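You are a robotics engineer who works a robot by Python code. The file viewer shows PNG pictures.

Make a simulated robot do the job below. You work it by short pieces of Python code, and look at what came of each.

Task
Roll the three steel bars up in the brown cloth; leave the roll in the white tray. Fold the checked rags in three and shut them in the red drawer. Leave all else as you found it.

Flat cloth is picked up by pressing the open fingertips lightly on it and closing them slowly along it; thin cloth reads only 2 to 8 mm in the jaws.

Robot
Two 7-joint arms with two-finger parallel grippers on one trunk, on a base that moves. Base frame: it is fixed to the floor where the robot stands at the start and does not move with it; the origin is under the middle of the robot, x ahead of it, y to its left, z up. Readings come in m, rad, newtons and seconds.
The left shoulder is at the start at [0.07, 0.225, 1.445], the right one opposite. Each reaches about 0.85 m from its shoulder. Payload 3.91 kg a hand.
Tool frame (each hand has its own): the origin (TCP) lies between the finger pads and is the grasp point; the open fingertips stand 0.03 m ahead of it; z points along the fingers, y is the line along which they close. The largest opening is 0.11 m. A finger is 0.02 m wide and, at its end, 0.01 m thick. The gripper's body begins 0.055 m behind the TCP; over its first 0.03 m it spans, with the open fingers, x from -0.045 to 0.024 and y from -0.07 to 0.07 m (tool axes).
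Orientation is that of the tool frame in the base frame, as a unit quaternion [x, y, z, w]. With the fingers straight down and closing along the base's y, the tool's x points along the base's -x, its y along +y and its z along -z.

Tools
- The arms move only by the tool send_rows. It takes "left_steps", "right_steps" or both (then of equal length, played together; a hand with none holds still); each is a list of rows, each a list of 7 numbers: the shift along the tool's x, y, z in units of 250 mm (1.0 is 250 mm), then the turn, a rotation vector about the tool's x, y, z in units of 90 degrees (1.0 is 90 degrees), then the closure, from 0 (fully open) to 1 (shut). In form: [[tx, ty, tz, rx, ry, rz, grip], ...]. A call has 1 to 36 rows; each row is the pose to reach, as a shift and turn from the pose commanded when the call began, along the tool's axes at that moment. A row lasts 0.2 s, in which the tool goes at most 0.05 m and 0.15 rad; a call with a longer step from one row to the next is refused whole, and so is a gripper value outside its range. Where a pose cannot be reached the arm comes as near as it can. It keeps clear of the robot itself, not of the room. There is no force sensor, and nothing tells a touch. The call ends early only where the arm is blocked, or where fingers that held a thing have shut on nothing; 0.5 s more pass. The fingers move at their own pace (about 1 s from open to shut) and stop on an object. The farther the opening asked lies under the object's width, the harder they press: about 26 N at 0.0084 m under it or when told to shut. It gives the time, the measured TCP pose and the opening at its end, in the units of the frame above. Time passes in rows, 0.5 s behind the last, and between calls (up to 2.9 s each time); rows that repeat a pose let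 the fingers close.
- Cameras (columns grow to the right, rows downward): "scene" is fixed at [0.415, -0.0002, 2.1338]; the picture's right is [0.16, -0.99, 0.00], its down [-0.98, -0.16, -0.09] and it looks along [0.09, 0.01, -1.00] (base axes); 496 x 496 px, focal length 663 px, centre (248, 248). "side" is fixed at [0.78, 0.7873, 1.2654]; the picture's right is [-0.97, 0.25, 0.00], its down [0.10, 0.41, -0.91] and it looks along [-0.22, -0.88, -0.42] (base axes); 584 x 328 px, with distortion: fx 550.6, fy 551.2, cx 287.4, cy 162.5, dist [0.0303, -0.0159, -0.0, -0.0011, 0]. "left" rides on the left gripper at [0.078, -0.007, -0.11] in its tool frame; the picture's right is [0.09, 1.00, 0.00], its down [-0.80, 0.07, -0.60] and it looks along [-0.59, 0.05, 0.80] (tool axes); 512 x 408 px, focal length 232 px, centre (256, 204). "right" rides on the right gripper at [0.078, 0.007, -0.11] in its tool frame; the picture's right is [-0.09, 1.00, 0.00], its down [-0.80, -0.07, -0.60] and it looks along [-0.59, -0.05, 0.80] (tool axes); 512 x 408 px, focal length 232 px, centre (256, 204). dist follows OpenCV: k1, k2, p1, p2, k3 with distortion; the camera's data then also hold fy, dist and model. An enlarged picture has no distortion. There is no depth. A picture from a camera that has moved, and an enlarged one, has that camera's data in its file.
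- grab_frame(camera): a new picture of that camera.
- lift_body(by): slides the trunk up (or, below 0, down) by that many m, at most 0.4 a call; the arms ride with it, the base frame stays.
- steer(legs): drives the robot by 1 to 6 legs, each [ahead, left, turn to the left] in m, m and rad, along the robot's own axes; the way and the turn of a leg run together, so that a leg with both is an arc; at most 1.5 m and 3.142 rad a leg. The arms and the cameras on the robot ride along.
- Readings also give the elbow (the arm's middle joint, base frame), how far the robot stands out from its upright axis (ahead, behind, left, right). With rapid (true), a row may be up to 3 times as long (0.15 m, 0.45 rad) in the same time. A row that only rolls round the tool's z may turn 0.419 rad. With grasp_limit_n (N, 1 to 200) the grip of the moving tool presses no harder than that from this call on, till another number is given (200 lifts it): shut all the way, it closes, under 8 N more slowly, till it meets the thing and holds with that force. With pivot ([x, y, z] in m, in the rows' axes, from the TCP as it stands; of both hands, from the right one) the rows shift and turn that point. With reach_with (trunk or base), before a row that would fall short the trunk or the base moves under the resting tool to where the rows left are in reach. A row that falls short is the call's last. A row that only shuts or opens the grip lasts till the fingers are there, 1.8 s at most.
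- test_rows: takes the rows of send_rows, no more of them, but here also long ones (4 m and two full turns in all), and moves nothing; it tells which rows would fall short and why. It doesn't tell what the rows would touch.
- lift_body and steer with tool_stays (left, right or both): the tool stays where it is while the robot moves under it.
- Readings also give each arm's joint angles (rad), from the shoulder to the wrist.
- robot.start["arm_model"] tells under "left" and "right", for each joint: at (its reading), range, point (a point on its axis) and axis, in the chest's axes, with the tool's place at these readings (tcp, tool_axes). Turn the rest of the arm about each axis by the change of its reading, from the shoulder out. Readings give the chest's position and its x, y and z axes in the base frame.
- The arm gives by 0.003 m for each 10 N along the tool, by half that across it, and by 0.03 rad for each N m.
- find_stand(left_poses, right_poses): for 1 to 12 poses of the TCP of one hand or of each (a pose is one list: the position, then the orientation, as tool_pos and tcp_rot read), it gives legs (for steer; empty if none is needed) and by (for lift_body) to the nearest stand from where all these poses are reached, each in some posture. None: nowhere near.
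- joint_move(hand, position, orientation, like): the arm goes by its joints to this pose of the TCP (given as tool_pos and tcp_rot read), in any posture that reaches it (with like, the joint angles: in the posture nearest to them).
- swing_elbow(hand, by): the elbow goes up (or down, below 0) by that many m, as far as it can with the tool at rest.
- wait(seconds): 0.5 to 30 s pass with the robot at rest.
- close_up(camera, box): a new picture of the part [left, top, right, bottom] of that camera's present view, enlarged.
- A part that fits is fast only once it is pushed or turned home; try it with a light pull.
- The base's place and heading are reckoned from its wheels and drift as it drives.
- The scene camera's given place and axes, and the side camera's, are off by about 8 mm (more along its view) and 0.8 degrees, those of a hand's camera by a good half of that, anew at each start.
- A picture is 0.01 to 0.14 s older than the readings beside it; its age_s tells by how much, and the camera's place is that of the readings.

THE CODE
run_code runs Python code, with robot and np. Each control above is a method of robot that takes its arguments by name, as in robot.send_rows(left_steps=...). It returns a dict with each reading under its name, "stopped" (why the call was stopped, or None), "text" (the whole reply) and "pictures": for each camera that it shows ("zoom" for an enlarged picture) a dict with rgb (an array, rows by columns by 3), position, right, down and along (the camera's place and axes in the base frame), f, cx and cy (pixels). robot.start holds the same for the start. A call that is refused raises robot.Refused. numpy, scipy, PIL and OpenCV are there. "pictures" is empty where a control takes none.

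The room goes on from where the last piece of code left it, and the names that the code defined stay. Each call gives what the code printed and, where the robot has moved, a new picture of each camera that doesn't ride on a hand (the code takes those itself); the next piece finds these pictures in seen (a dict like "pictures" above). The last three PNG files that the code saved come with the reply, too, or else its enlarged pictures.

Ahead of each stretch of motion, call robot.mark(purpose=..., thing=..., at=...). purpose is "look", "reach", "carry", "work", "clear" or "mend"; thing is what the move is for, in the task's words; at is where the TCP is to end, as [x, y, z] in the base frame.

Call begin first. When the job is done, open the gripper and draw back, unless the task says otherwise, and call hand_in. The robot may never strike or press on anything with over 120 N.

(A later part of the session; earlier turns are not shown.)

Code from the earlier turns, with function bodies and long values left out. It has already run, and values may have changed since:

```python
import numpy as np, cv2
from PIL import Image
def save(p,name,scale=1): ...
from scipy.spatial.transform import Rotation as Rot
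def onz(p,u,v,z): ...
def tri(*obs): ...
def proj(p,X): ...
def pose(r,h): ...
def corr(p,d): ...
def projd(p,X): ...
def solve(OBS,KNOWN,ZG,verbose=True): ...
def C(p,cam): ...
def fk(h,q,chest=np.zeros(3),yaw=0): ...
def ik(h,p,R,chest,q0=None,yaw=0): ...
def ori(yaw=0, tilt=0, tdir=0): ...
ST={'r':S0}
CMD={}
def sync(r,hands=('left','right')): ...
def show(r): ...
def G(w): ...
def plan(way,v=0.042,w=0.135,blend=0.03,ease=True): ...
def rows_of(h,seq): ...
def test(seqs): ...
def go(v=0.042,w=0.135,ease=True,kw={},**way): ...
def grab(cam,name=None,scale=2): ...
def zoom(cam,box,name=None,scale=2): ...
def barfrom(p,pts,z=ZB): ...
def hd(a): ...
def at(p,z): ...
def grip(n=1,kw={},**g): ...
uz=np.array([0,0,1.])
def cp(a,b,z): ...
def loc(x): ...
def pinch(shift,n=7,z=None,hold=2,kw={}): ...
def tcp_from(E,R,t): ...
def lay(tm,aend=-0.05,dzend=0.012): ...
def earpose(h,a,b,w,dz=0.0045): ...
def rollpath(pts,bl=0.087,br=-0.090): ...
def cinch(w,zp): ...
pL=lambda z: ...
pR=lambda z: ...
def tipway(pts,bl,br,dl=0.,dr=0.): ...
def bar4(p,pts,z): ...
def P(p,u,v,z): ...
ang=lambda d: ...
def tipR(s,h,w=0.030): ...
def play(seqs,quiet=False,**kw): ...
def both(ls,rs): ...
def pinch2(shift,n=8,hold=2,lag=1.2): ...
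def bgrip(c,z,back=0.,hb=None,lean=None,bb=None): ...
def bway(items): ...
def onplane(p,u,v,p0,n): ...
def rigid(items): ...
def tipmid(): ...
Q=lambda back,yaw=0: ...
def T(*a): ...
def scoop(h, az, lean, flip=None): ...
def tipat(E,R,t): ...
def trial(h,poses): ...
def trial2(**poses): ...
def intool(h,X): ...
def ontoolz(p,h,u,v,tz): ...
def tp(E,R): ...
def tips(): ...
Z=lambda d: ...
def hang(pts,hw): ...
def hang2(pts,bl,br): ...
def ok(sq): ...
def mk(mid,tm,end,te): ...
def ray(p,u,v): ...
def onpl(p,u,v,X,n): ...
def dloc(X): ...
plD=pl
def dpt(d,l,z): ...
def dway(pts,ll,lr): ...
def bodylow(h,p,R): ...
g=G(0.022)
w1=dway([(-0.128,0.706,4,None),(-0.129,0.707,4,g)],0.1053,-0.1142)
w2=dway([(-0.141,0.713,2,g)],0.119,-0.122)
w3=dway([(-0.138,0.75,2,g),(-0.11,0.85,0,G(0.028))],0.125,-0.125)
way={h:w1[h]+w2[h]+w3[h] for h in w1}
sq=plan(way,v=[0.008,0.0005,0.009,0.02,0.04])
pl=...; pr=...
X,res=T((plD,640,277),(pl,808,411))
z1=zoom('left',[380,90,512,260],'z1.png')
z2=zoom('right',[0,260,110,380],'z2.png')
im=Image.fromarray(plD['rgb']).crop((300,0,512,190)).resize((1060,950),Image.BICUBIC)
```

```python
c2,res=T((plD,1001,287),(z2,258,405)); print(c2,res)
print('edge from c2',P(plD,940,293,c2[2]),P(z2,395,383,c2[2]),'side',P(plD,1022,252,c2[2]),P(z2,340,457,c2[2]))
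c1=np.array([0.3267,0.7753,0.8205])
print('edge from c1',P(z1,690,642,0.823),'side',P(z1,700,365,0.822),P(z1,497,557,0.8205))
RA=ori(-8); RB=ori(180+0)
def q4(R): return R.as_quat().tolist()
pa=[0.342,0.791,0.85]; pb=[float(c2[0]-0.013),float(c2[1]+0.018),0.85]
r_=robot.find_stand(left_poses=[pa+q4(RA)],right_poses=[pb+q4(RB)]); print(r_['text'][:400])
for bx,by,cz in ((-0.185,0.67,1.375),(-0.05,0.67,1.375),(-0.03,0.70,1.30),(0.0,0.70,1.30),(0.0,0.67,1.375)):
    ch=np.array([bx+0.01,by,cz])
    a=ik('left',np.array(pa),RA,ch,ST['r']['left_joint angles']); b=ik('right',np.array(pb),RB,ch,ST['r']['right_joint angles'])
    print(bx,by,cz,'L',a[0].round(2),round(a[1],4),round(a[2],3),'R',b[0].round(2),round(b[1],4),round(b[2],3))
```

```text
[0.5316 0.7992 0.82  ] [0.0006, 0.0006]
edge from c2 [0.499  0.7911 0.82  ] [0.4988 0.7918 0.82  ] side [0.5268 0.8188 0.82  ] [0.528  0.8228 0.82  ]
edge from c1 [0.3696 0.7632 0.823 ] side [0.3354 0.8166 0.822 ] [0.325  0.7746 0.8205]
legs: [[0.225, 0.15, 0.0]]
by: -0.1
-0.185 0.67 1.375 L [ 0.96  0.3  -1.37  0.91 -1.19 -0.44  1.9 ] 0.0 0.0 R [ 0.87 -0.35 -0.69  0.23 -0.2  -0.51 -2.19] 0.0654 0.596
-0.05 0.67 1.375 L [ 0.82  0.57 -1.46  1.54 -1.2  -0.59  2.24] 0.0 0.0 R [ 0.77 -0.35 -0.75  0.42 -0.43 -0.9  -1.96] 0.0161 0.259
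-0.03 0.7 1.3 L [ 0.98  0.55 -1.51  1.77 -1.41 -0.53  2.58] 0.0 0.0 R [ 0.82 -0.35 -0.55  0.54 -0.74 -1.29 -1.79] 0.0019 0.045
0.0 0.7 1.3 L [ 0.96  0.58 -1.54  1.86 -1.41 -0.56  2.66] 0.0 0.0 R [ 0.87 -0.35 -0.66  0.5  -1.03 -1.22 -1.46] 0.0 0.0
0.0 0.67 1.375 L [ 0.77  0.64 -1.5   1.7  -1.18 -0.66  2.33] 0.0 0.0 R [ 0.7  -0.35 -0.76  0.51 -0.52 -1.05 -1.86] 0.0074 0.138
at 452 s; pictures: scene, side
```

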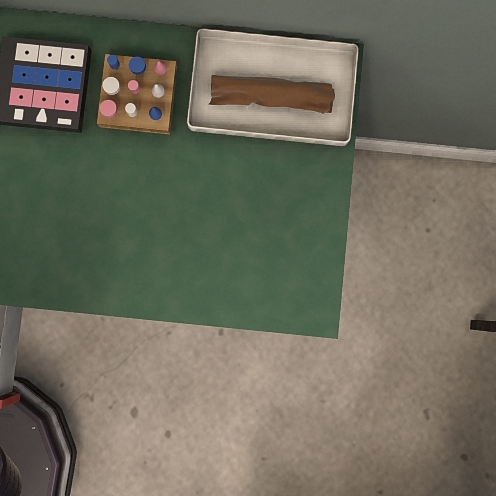

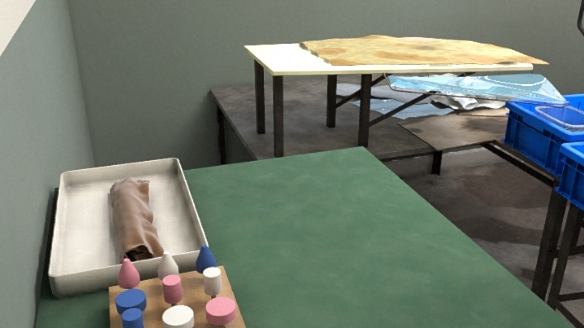

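```python
def dirv(a): return np.array([np.cos(np.radians(a)),np.sin(np.radians(a)),0.0])
c1=np.array([0.3255,0.775,0.82]); c2=np.array([0.5316,0.7992,0.82])
RA=ori(-14); RB=ori(193)
pa=c1+dirv(-14)*0.013+dirv(76)*0.018+uz*0.03; pb=c2-dirv(13)*0.013+dirv(103)*0.018+uz*0.03
for bx,by,hh in ((0,0.62,20),(0,0.62,26),(0.02,0.60,28),(-0.02,0.65,20),(0.02,0.55,32),(0.02,0.64,22)):
    ch=np.array([bx,by,1.375])+dirv(hh)*0.008
    a=ik('left',pa,RA,ch,ST['r']['left_joint angles'],np.radians(hh)); b=ik('right',pb,RB,ch,ST['r']['right_joint angles'],np.radians(hh))
    print(bx,by,hh,'L',a[0].round(2),round(a[1],4),round(a[2],3),'R',b[0].round(2),round(b[1],4),round(b[2],3))
def virt(base):
    # maps poses meant for a future stand to the equivalent ones at the present stand
    b0=np.array(ST['r']['robot x, y, heading']); Q=Rot.from_euler('z',b0[2]-np.radians(base[2]))
    return lambda p,R:(np.array([b0[0],b0[1],0])+Q.apply(np.array(p)-np.array([base[0],base[1],0])),Q*R)
for base in ((0,0.62,24),(0.02,0.60,28),(0.02,0.64,22)):
    V=virt(base)
    way={'left':[V(pa+uz*0.06,RA)+(None,),V(pa,RA)+(None,)],'right':[V(pb+uz*0.08,RB)+(None,),V(pb,RB)+(None,)]}
    print(base,ok(plan(way)))
```

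```text
0 0.62 20 L [ 0.87  0.35 -1.53  1.44 -1.23 -0.61  1.95] 0.0 0.0 R [ 1.26 -0.29 -2.52  0.55 -0.79  0.48 -0.26] 0.0 0.0
0 0.62 26 L [ 0.88  0.23 -1.54  1.34 -1.25 -0.61  1.87] 0.0 0.0 R [ 1.29 -0.06 -2.27  0.75 -0.88  0.26 -0.34] 0.0 0.0
0.02 0.6 28 L [ 0.87  0.28 -1.56  1.4  -1.24 -0.62  1.85] 0.0 0.0 R [ 1.28 -0.04 -2.21  0.79 -0.92  0.19 -0.32] 0.0 0.0
-0.02 0.65 20 L [ 0.87  0.23 -1.52  1.33 -1.25 -0.62  1.95] 0.0 0.0 R [ 1.3  -0.2  -2.5   0.64 -0.76  0.46 -0.28] 0.0 0.0
0.02 0.55 32 L [ 0.91  0.3  -1.56  1.35 -1.22 -0.56  1.72] 0.0 0.0 R [ 1.28 -0.16 -2.4   0.63 -0.83  0.4  -0.17] 0.0 0.0
0.02 0.64 22 L [ 0.84  0.3  -1.55  1.46 -1.25 -0.66  1.99] 0.0 0.0 R [ 1.28 -0.07 -2.2   0.83 -0.92  0.17 -0.37] 0.0 0.0
(0, 0.62, 24) ok 14
(0.02, 0.6, 28) ok 14
(0.02, 0.64, 22) ok 14
at 452 s; pictures: scene, side
```

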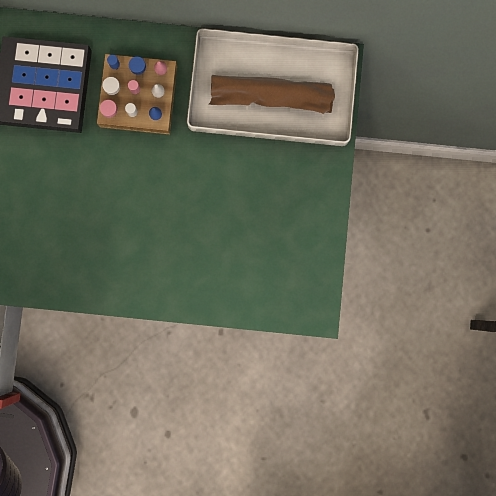

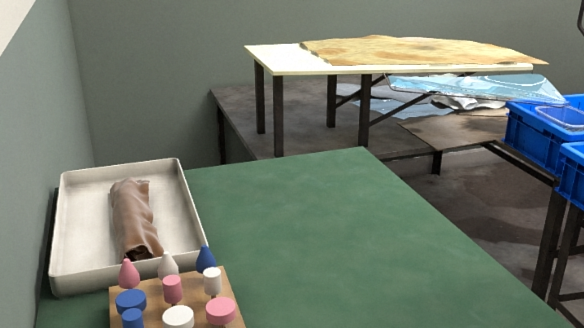

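```python
def legto(x,y,hdeg):
    b=np.array(ST['r']['robot x, y, heading']); th=np.radians(hdeg)-b[2]
    Dv=Rot.from_euler('z',-b[2]).apply([x-b[0],y-b[1],0])[:2]
    Mx=np.eye(2) if abs(th)<1e-4 else np.array([[np.sin(th),-(1-np.cos(th))],[1-np.cos(th),np.sin(th)]])/th
    l=np.linalg.solve(Mx,Dv); return [float(l[0]),float(l[1]),float(th)]
def after(x,y,hdeg,p):
    b=np.array(ST['r']['robot x, y, heading']); Q=Rot.from_euler('z',np.radians(hdeg)-b[2])
    return np.array([x,y,0])+Q.apply(np.array(p)-np.array([b[0],b[1],0]))
leg=legto(0.0,0.625,25); print(leg,after(0,0.625,25,CMD['left'][0]),after(0,0.625,25,CMD['right'][0]))
robot.mark(purpose='reach',thing='corners of the red checked rag',at=after(0,0.625,25,CMD['left'][0]).tolist())
r=robot.steer(legs=[leg]); sync(r); print(r['stopped'],r['robot x, y, heading'],CMD['left'][0],CMD['right'][0])
pl=grab('left','l.png'); pr=grab('right','r.png')
```

```text
[0.17136284266652027, -0.08624945136639497, 0.41933231299858237] [0.2911 0.9013 0.88  ] [0.4086 0.6806 0.88  ]
None [0.0062, 0.6232, 0.439] [0.2898 0.8996 0.8799] [0.4079 0.6794 0.8797]
at 454 s; pictures: scene, side, l.png, r.png
```

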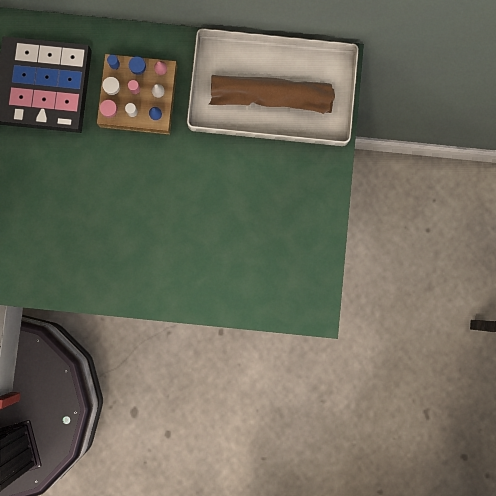

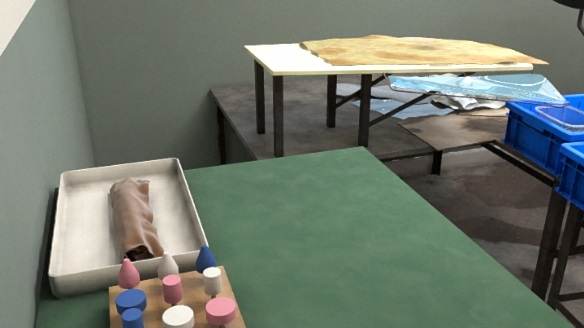

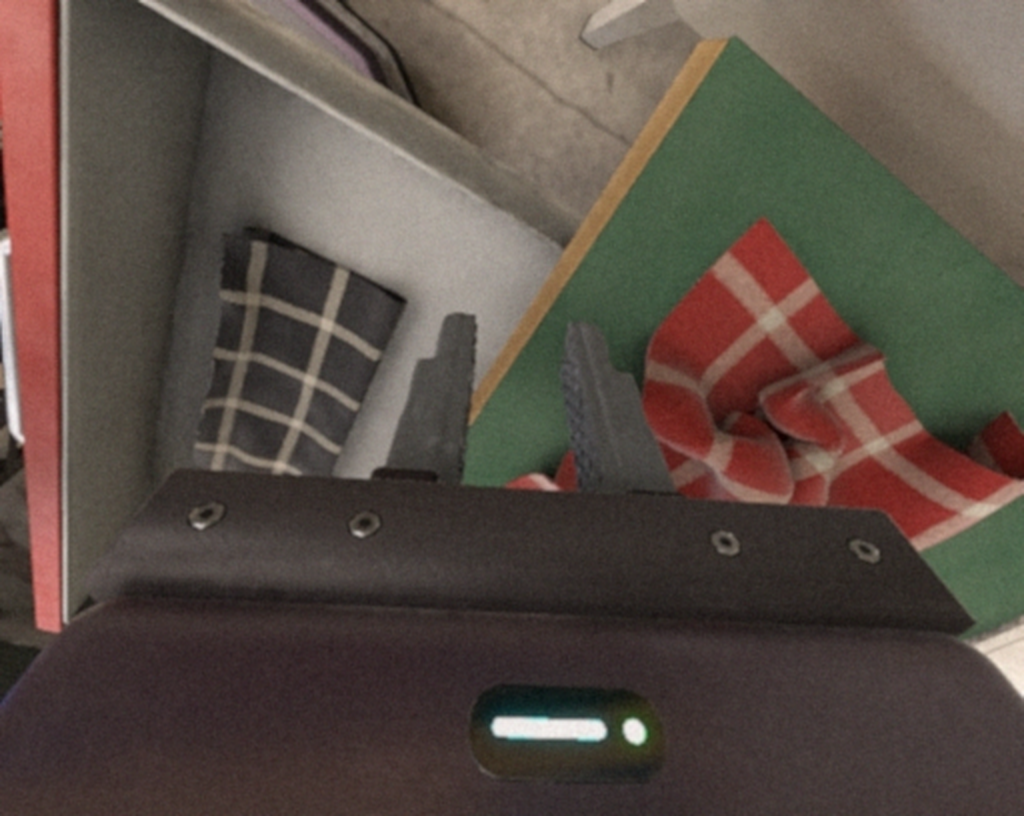

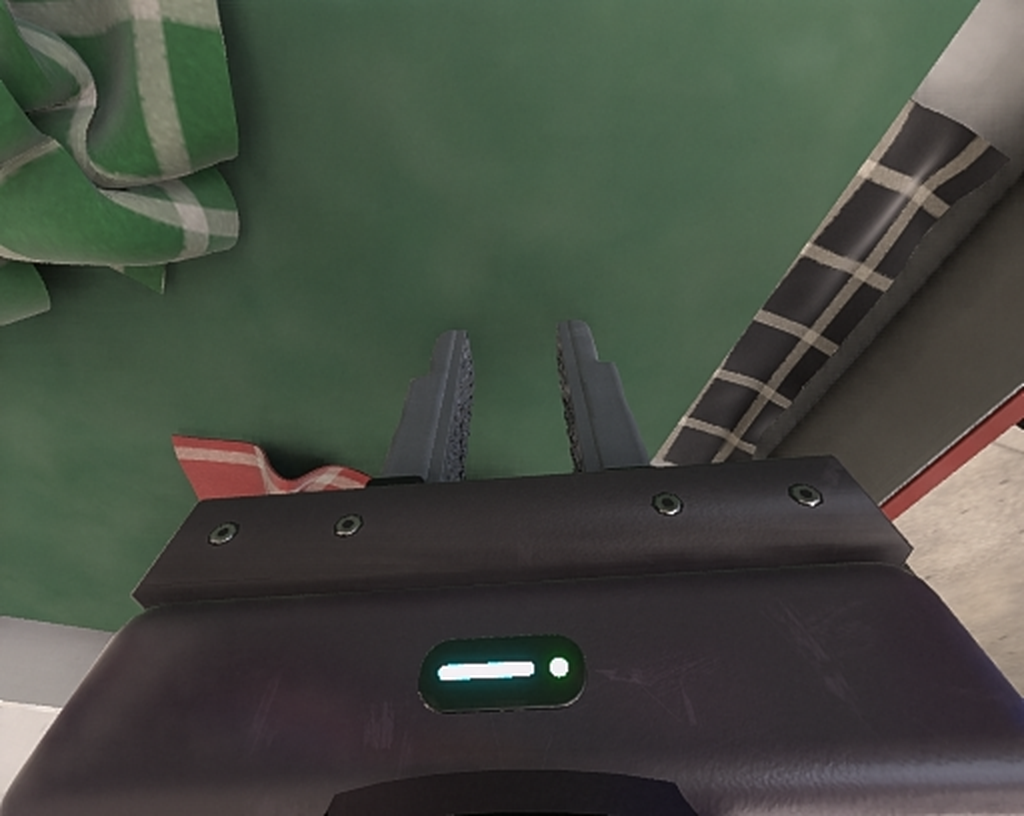

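```python
prG=pr; plR=pl
print('c2 now',P(pr,173,435,0.821),'table corner',P(pl,735,38,0.82),'c3',P(pl,765,217,0.822))
g=G(0.028)
way={'left':[(np.array([0.30,0.82,0.90]),ori(-32),g),(pa+uz*0.035,RA,g)],'right':[(np.array([0.475,0.755,0.91]),ori(170),g),(pb+uz*0.04,RB,g)]}
sq=plan(way,v=0.035); print(ok(sq))
if ok(sq).startswith('ok'):
    robot.mark(purpose='reach',thing='corners of the red checked rag',at=way['left'][-1][0].tolist())
    r=play(sq); pl=grab('left','l.png'); pr=grab('right','r.png')
```

```text
c2 now [0.5319 0.7986 0.821 ] table corner [0.295  0.9976 0.82  ] c3 [0.3392 0.9711 0.822 ]
ok 12
stopped: None t 457.3 base [0.0063, 0.6232, 0.439] chest [0.0098, 0.6268, 1.3764]
left [0.3423 0.789  0.8855] err [-0.0002 -0.0003  0.0005] rot [ 0.2 -0.  -0.1] w 0.0281 q [ 1.04  0.25 -1.67  1.49 -1.28 -0.5   2.08]
right [0.5136 0.8133 0.8909] err [-0.0013 -0.0005  0.0009] rot [ 0.1 -0.5 -0.3] w 0.0291 q [ 1.28  0.08 -1.91  0.9  -1.11 -0.02 -0.49]
at 457 s; pictures: scene, side, l.png, r.png
```

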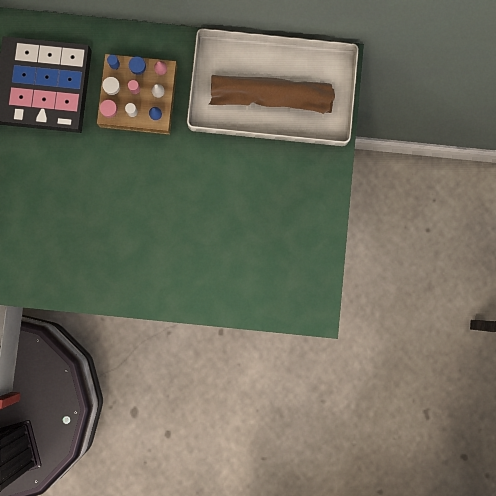

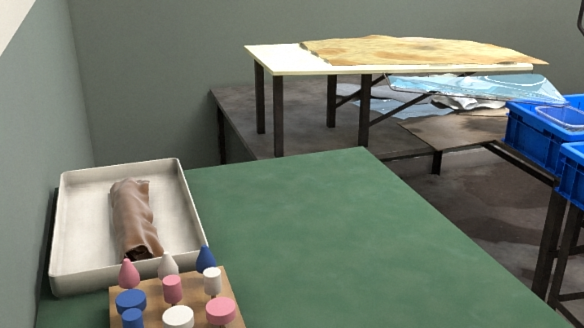

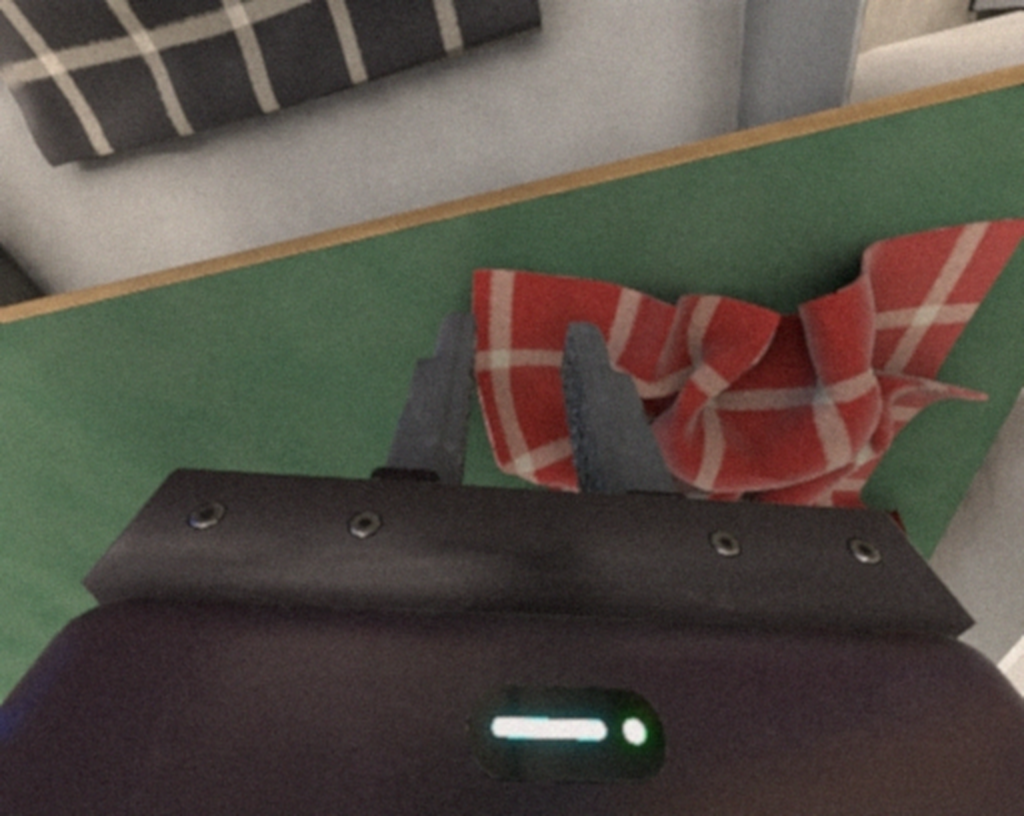

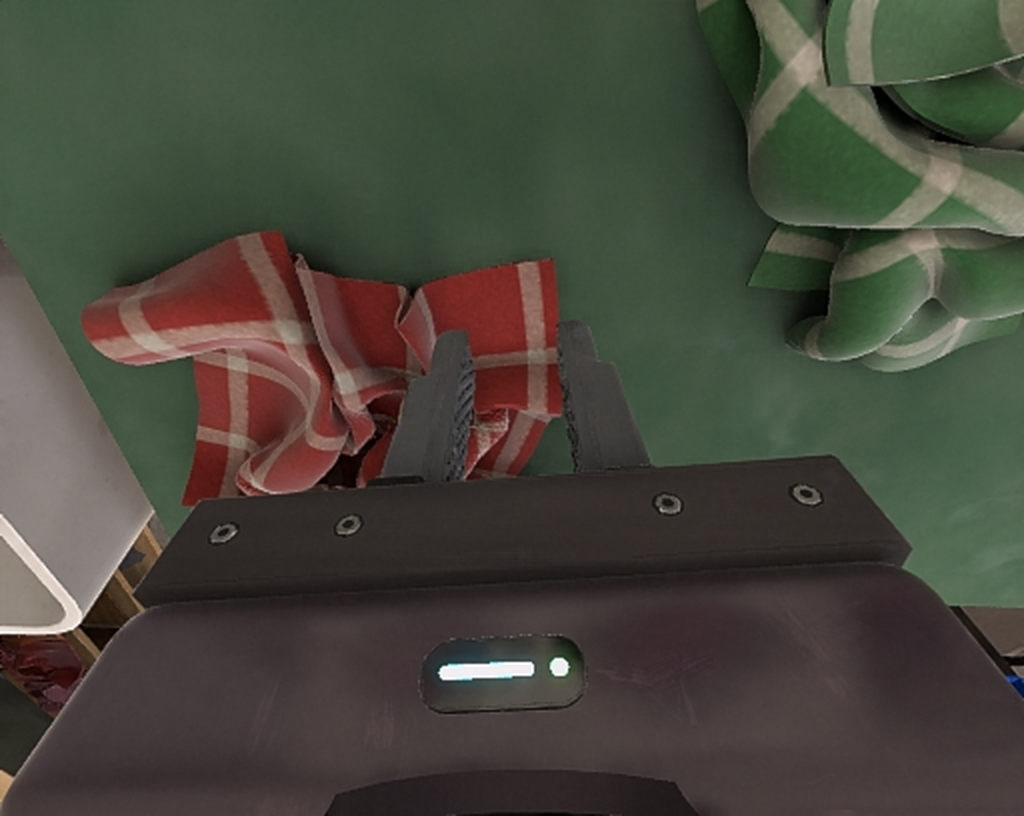

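```python
prG2=pr
z1=zoom('left',[215,115,335,215],'z1.png'); z2=zoom('right',[190,110,310,210],'z2.png')
for h,p,pts in (('left',pl,[(476,269),(474,335),(560,273),(640,290)]),('right',pr,[(553,259),(557,330),(460,272),(422,287)])):
    for u,v in pts: X=P(p,u,v,0.8215); print(h,(u,v),X,intool(h,X))
```

```text
left (476, 269) [0.3269 0.7755 0.8215] [ 0.0116 -0.0172  0.0639]
left (474, 335) [0.3533 0.7692 0.8215] [-0.0155 -0.0168  0.0639]
left (560, 273) [0.3332 0.8058 0.8215] [0.0128 0.0138 0.0641]
left (640, 290) [0.3446 0.835  0.8215] [0.009  0.0449 0.0642]
right (553, 259) [0.5338 0.8002 0.8215] [0.0162 0.0171 0.0695]
right (557, 330) [0.5039 0.793  0.8215] [-0.0145  0.0176  0.0693]
right (460, 272) [0.5239 0.8358 0.8215] [ 0.0145 -0.0198  0.0695]
right (422, 287) [0.5158 0.8507 0.8215] [ 0.0098 -0.036   0.0694]
at 457 s; pictures: z1.png, z2.png
```

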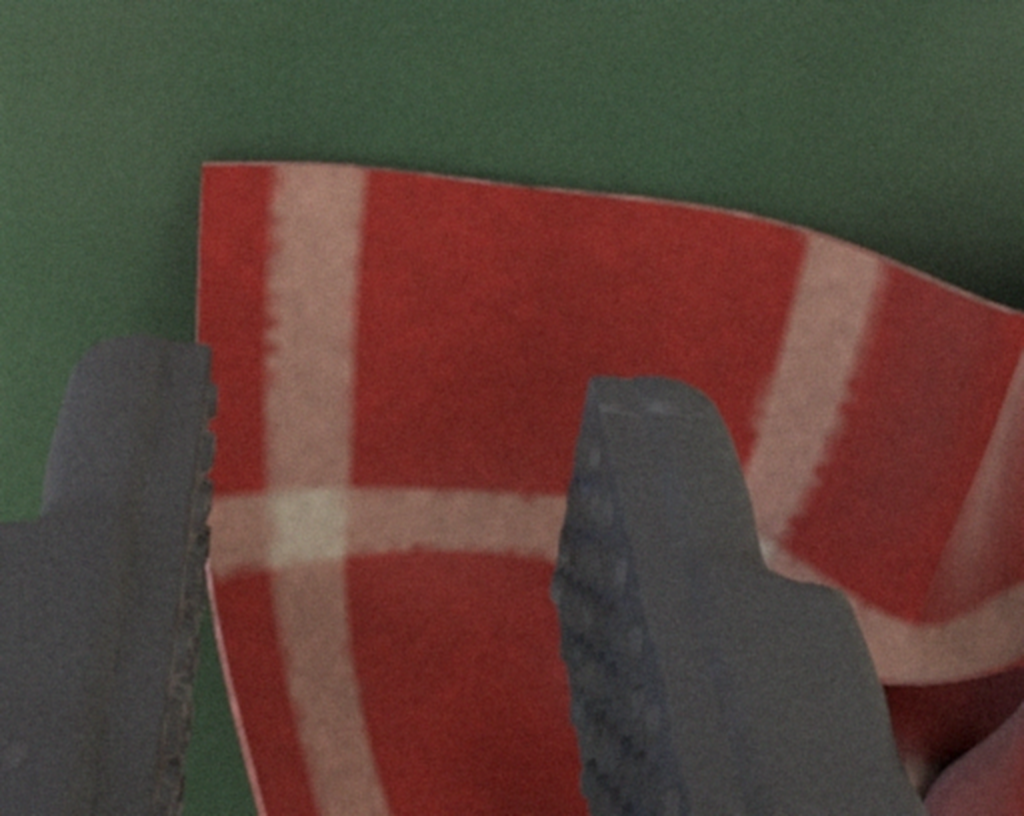

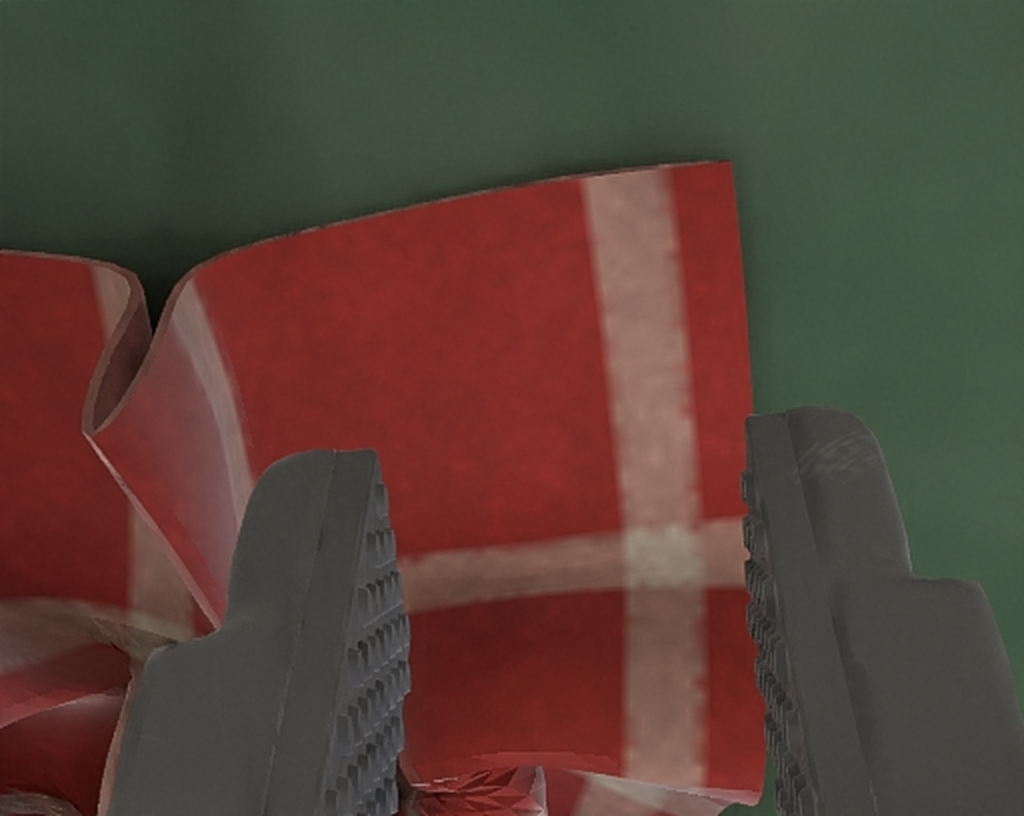

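```python
pa2=pa+RA.apply([-0.001,0.0005,0]); pb2=pb+RB.apply([0.002,-0.0005,0])
robot.mark(purpose='reach',thing='corners of the red checked rag',at=at(pa2,0.849).tolist())
r=play(both([(at(pa2,z),RA,g) for z in (0.876,0.864,0.855,0.849)],[(at(pb2,z),RB,g) for z in (0.879,0.865,0.855,0.8485)]))
r=pinch2({'left':dirv(76)*0.012,'right':dirv(103)*0.012},n=7,hold=2)
z1=zoom('left',[215,115,335,215],'z1.png'); z2=zoom('right',[190,110,310,210],'z2.png')
```

```text
stopped: None t 459.0 base [0.0063, 0.6233, 0.439] chest [0.0082, 0.6267, 1.3766]
left [0.3425 0.7898 0.8516] err [-0.0011  0.0002  0.0026] rot [ 0.2 -0.  -0. ] w 0.0281 q [ 0.99  0.22 -1.71  1.39 -1.19 -0.51  1.99]
right [0.5163 0.8153 0.8514] err [-0.0004  0.0005  0.0029] rot [ 0.  -0.2 -0.1] w 0.0275 q [ 1.2  -0.02 -1.96  0.68 -1.04  0.03 -0.57]
stopped: None t 461.5 base [0.0063, 0.6231, 0.439] chest [0.0079, 0.6247, 1.3765]
left [0.3457 0.7969 0.8516] err [-0.0008 -0.0043  0.0026] rot [-0.4  0.2 -0.4] w 0.0 q [ 1.    0.24 -1.7   1.38 -1.18 -0.49  1.96]
right [0.5147 0.8236 0.8514] err [ 0.0007 -0.0028  0.0029] rot [-0.3 -0.5 -0.1] w 0.0007 q [ 1.19 -0.08 -1.97  0.6  -1.05  0.05 -0.58]
at 462 s; pictures: scene, side, z1.png, z2.png
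```

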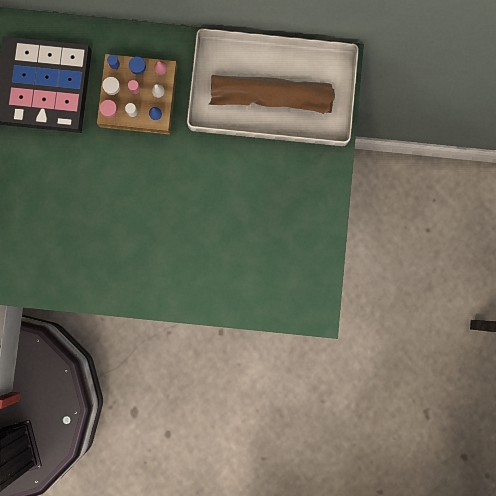

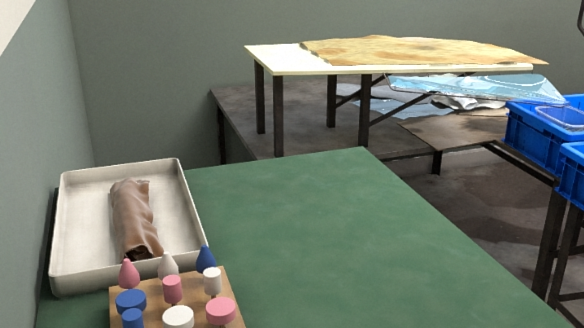

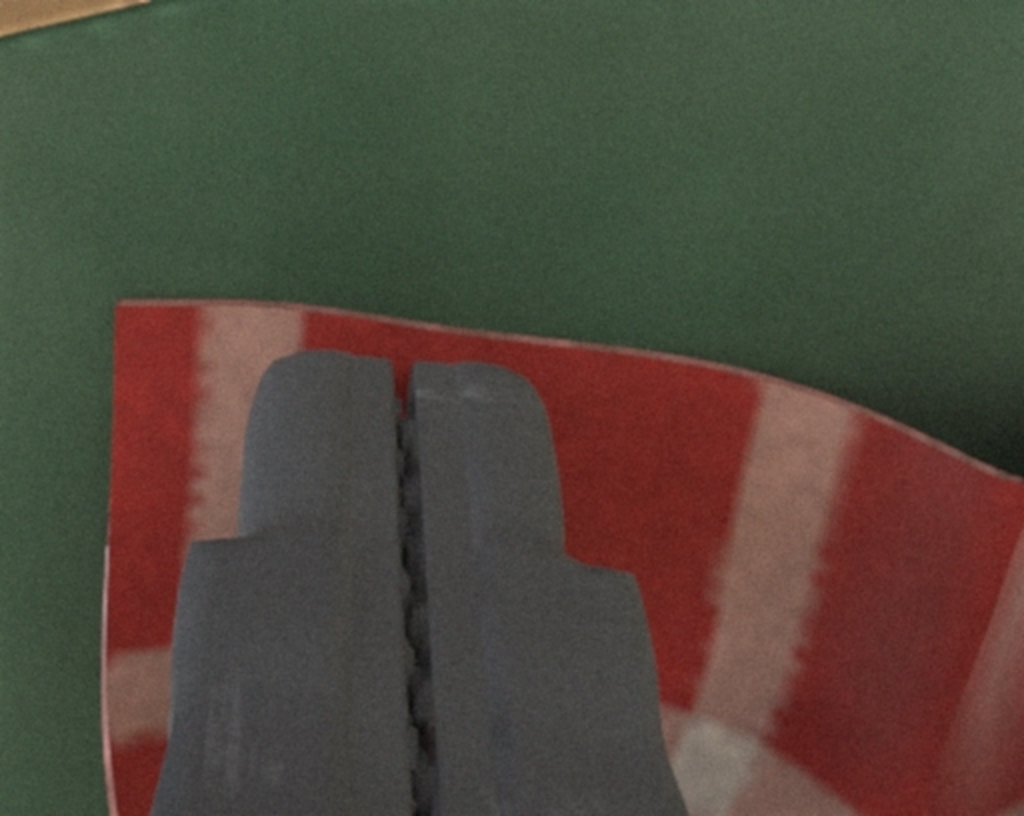

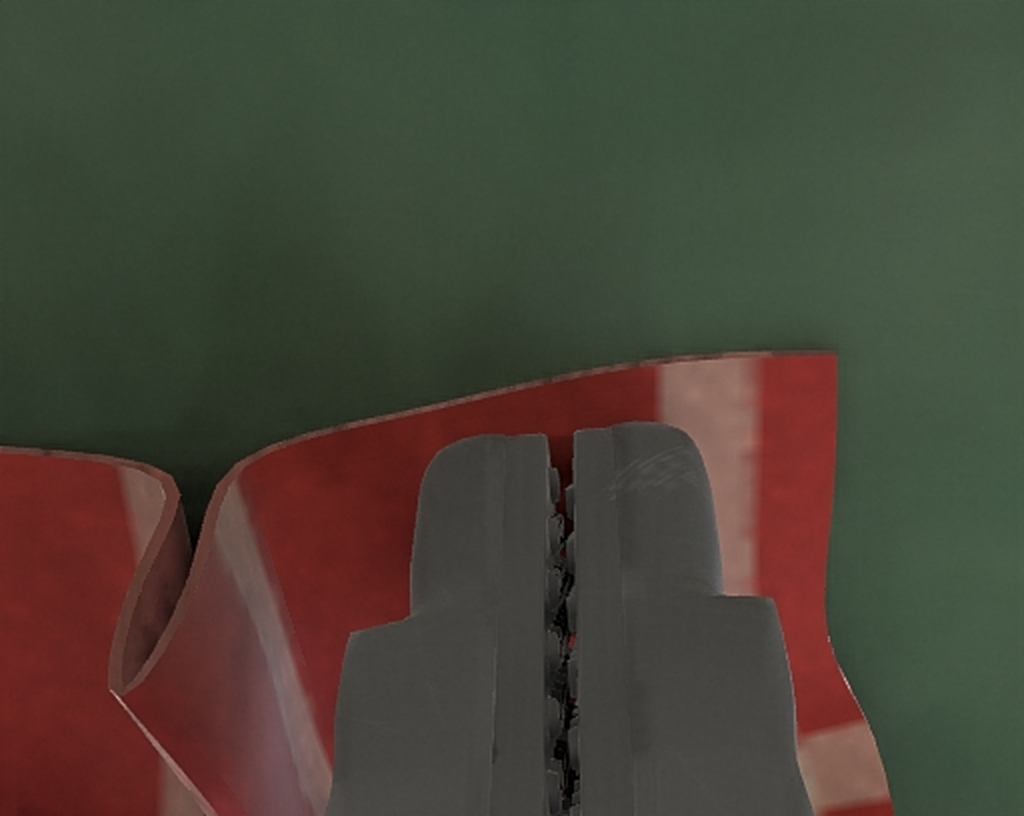

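```python
eA=P(z1,112,420,0.8215); eB=P(z2,835,480,0.8215); print(eA,eB,intool('left',eA),intool('right',eB))
nA=dirv(76); nB=dirv(103); SP=0.042; g=G(SP)
pa3=pa2+nA*((eA-pa2)@nA+0.004+SP/2); pb3=pb2+nB*((eB-pb2)@nB+0.003+SP/2); print(pa3,pb3)
cA,cB=CMD['left'][0].copy(),CMD['right'][0].copy()
robot.mark(purpose='mend',thing='corners of the red checked rag',at=at(pa3,0.8495).tolist())
L=[(at(cA,0.856),RA,1.0),(at(cA,0.862),RA,G(0.02)),(at(pa3,0.863),RA,g),(at(pa3,0.863),RA,g),(at(pa3,0.860),RA,g),(at(pa3,0.855),RA,g),(at(pa3,0.8497),RA,g)]
Rr=[(at(cB,0.856),RB,1.0),(at(cB,0.862),RB,G(0.02)),(at(pb3,0.863),RB,g),(at(pb3,0.863),RB,g),(at(pb3,0.860),RB,g),(at(pb3,0.855),RB,g),(at(pb3,0.8493),RB,g)]
r=play(both(L,Rr))
z1=zoom('left',[205,115,345,225],'z1.png'); z2=zoom('right',[180,110,320,220],'z2.png')
```

```text
[0.3377 0.7758 0.8215] [0.5223 0.8021 0.8215] [ 0.0024 -0.0222  0.0303] [0.0024 0.0224 0.0301]
[0.346  0.7995 0.85  ] [0.5144 0.8249 0.85  ]
stopped: None t 463.3 base [0.0063, 0.6232, 0.439] chest [0.0085, 0.6267, 1.3767]
left [0.3457 0.7992 0.8517] err [-0.0003 -0.0003  0.002 ] rot [-0.2 -0.3  0.1] w 0.0418 q [ 0.99  0.25 -1.7   1.39 -1.18 -0.51  1.96]
right [0.5139 0.8257 0.8522] err [-0.0005  0.0008  0.0029] rot [ 0.1 -0.2 -0.1] w 0.0417 q [ 1.19 -0.06 -1.96  0.63 -1.05  0.04 -0.58]
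at 463 s; pictures: scene, side, z1.png, z2.png
```

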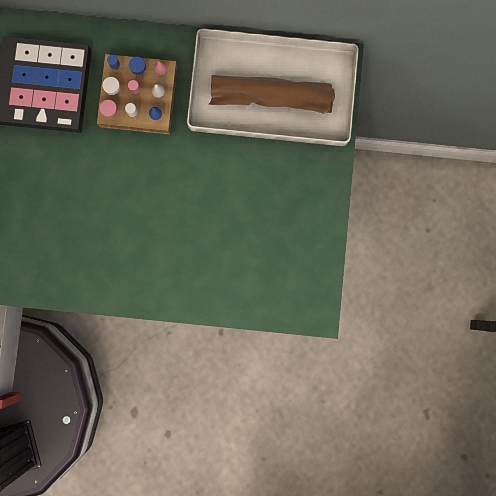

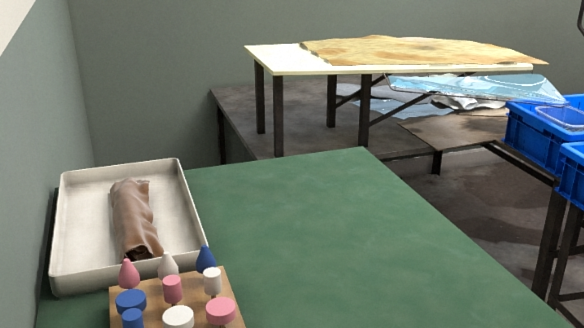

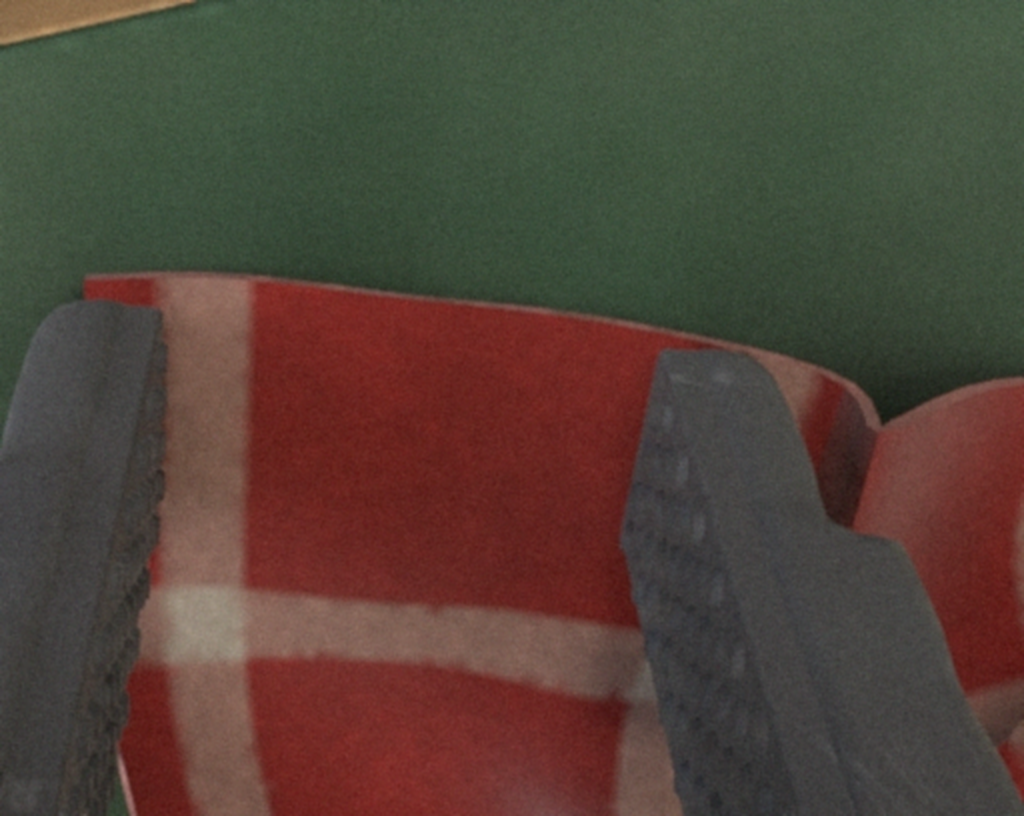

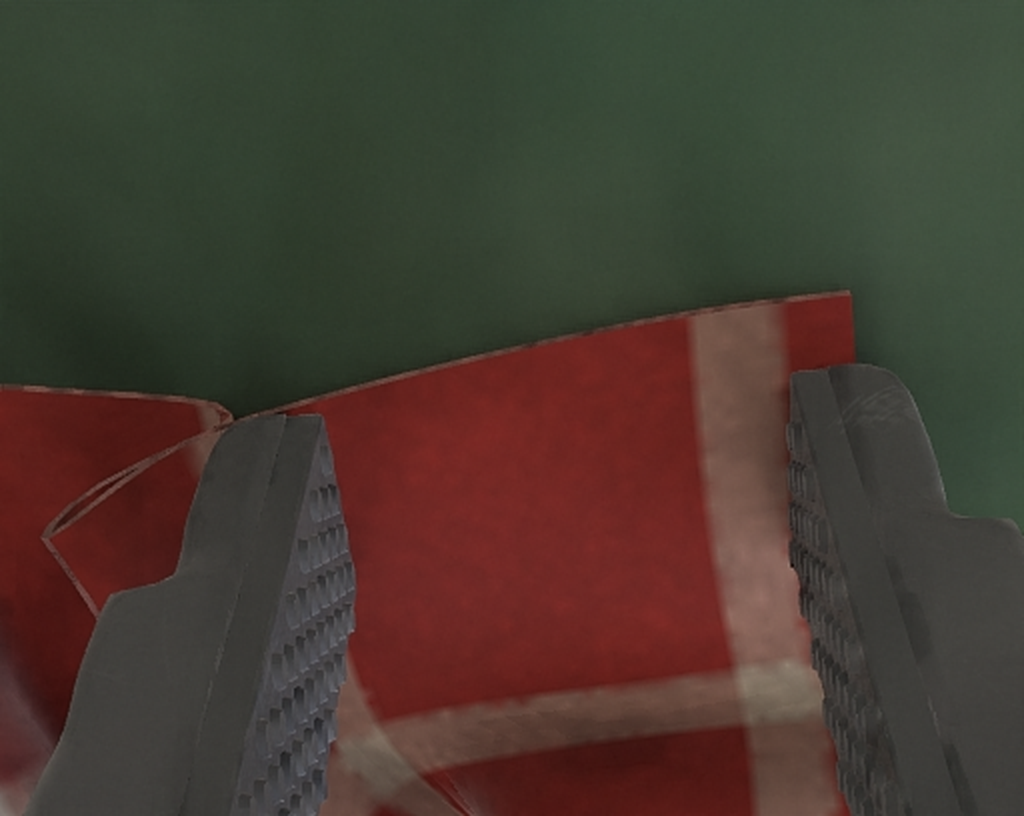

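```python
r=pinch2({'left':nA*0.010,'right':nB*0.010},n=12,hold=2)
z1=zoom('left',[205,105,345,225],'z1.png'); z2=zoom('right',[180,100,320,220],'z2.png')
```

```text
stopped: None t 469.6 base [0.0063, 0.6232, 0.439] chest [0.0083, 0.6252, 1.3765]
left [0.3475 0.8057 0.8517] err [-0.001  -0.0035  0.002 ] rot [-0.1  0.  -0.4] w 0.0026 q [ 1.    0.26 -1.69  1.38 -1.18 -0.49  1.94]
right [0.5127 0.8324 0.8513] err [ 0.0006 -0.0023  0.002 ] rot [-0.2 -0.3  0.1] w 0.0026 q [ 1.18 -0.12 -1.97  0.55 -1.06  0.07 -0.6 ]
at 470 s; pictures: scene, side, z1.png, z2.png
```

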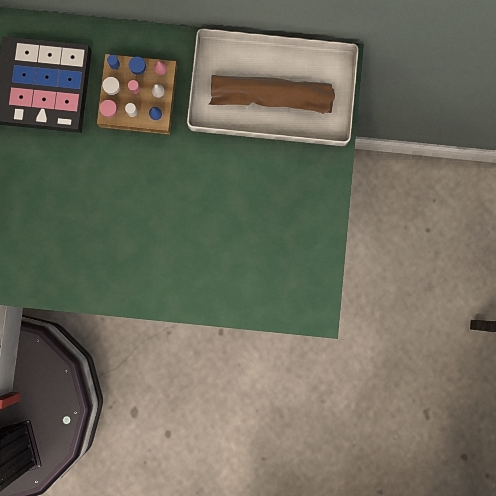

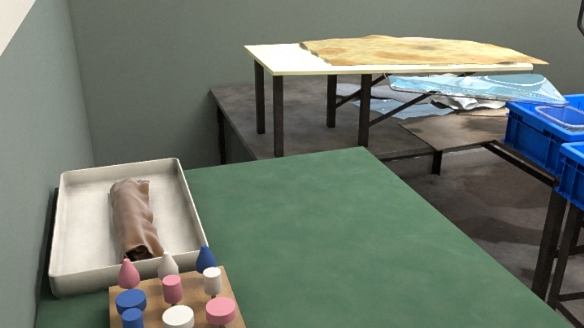

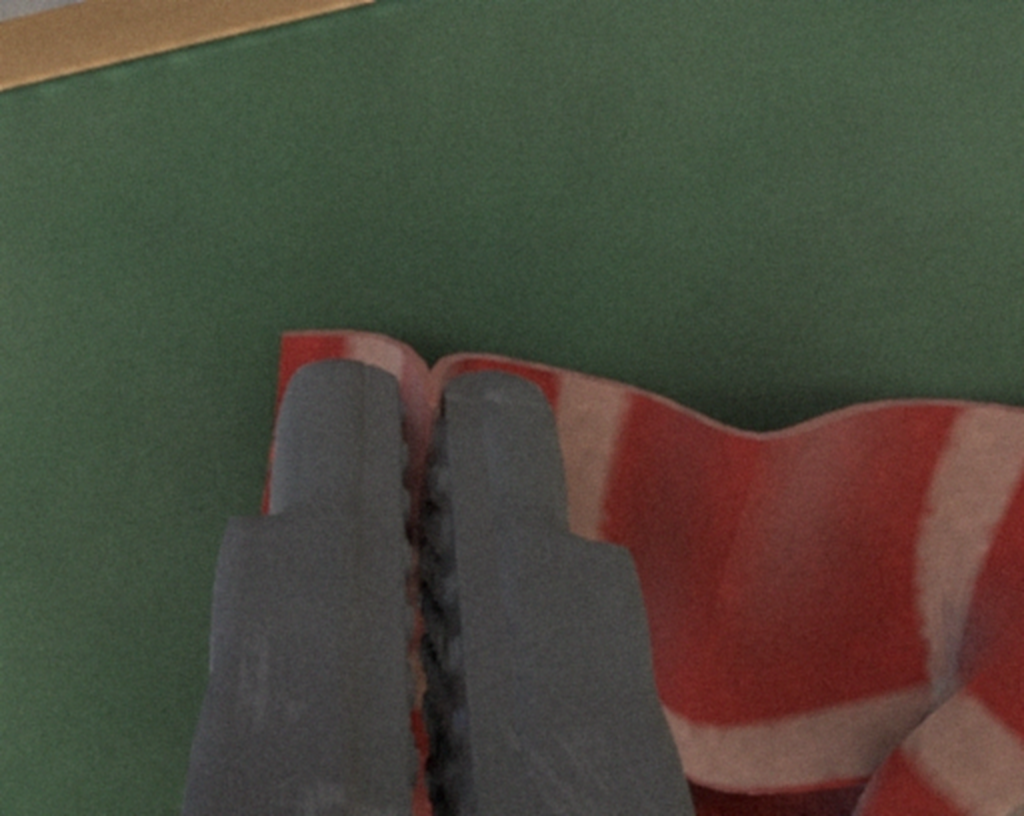

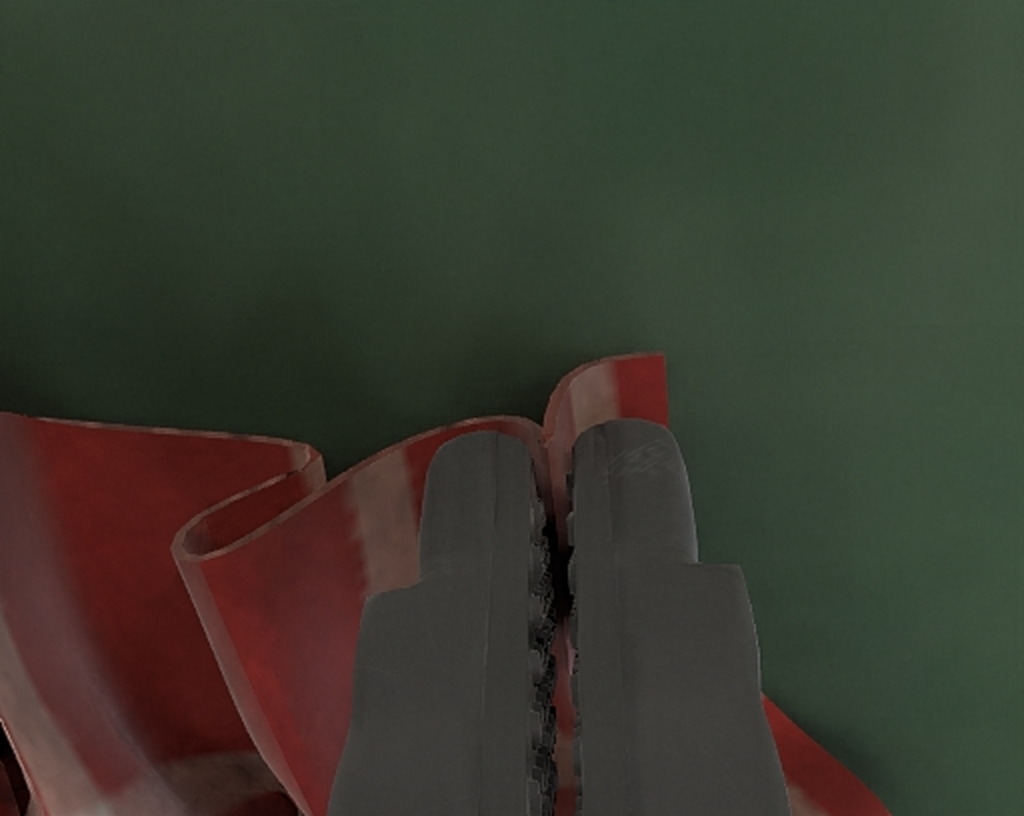

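```python
b=np.array(ST['r']['robot x, y, heading']); hb=np.degrees(b[2])
def pairat(c,az,half,z,yl=None,yr=None):
    # az: the facing direction; left hand at +90 deg of it
    l=dirv(az+90); return (at(c+l*half,z),ori(az-90 if yl is None else yl),None),(at(c-l*half,z),ori(az+90 if yr is None else yr),None)
c0=(CMD['left'][0]+CMD['right'][0])/2; cE=np.array([b[0],b[1],0])+dirv(hb)*0.45
steps=[((at(CMD['left'][0],0.875),RA,None),(at(CMD['right'][0],0.875),RB,None)),
       pairat(c0*0.7+cE*0.3+np.array([0,0.01,0]),82,0.095,0.98,-14,178),
       pairat(c0*0.3+cE*0.7,50,0.108,1.10),
       pairat(cE,hb+2.5,0.115,1.205)]
way={'left':[s[0] for s in steps],'right':[s[1] for s in steps]}
sq=plan(way,v=[0.012,0.03,0.035,0.035]); print(ok(sq))
if ok(sq).startswith('ok'):
    robot.mark(purpose='carry',thing='red checked rag',at=way['left'][-1][0].tolist())
    r=play(sq); pl=grab('left','l.png'); pr=grab('right','r.png')
```

```text
ok 16
stopped: None t 473.9 base [0.0063, 0.6232, 0.439] chest [0.0093, 0.6266, 1.3754]
left [0.3584 0.9152 1.2058] err [-0.0019 -0.0011  0.0008] rot [-0.1 -0.1  0.1] w 0.0026 q [ 2.22  0.52 -2.04  1.93 -1.26  0.48  1.4 ]
right [0.465  0.7116 1.2055] err [-0.002  -0.001   0.0005] rot [0.1 0.1 0.1] w 0.0024 q [ 2.22  0.52 -2.05  1.89 -1.26  0.48  1.27]
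at 475 s; pictures: scene, side, l.png, r.png
```

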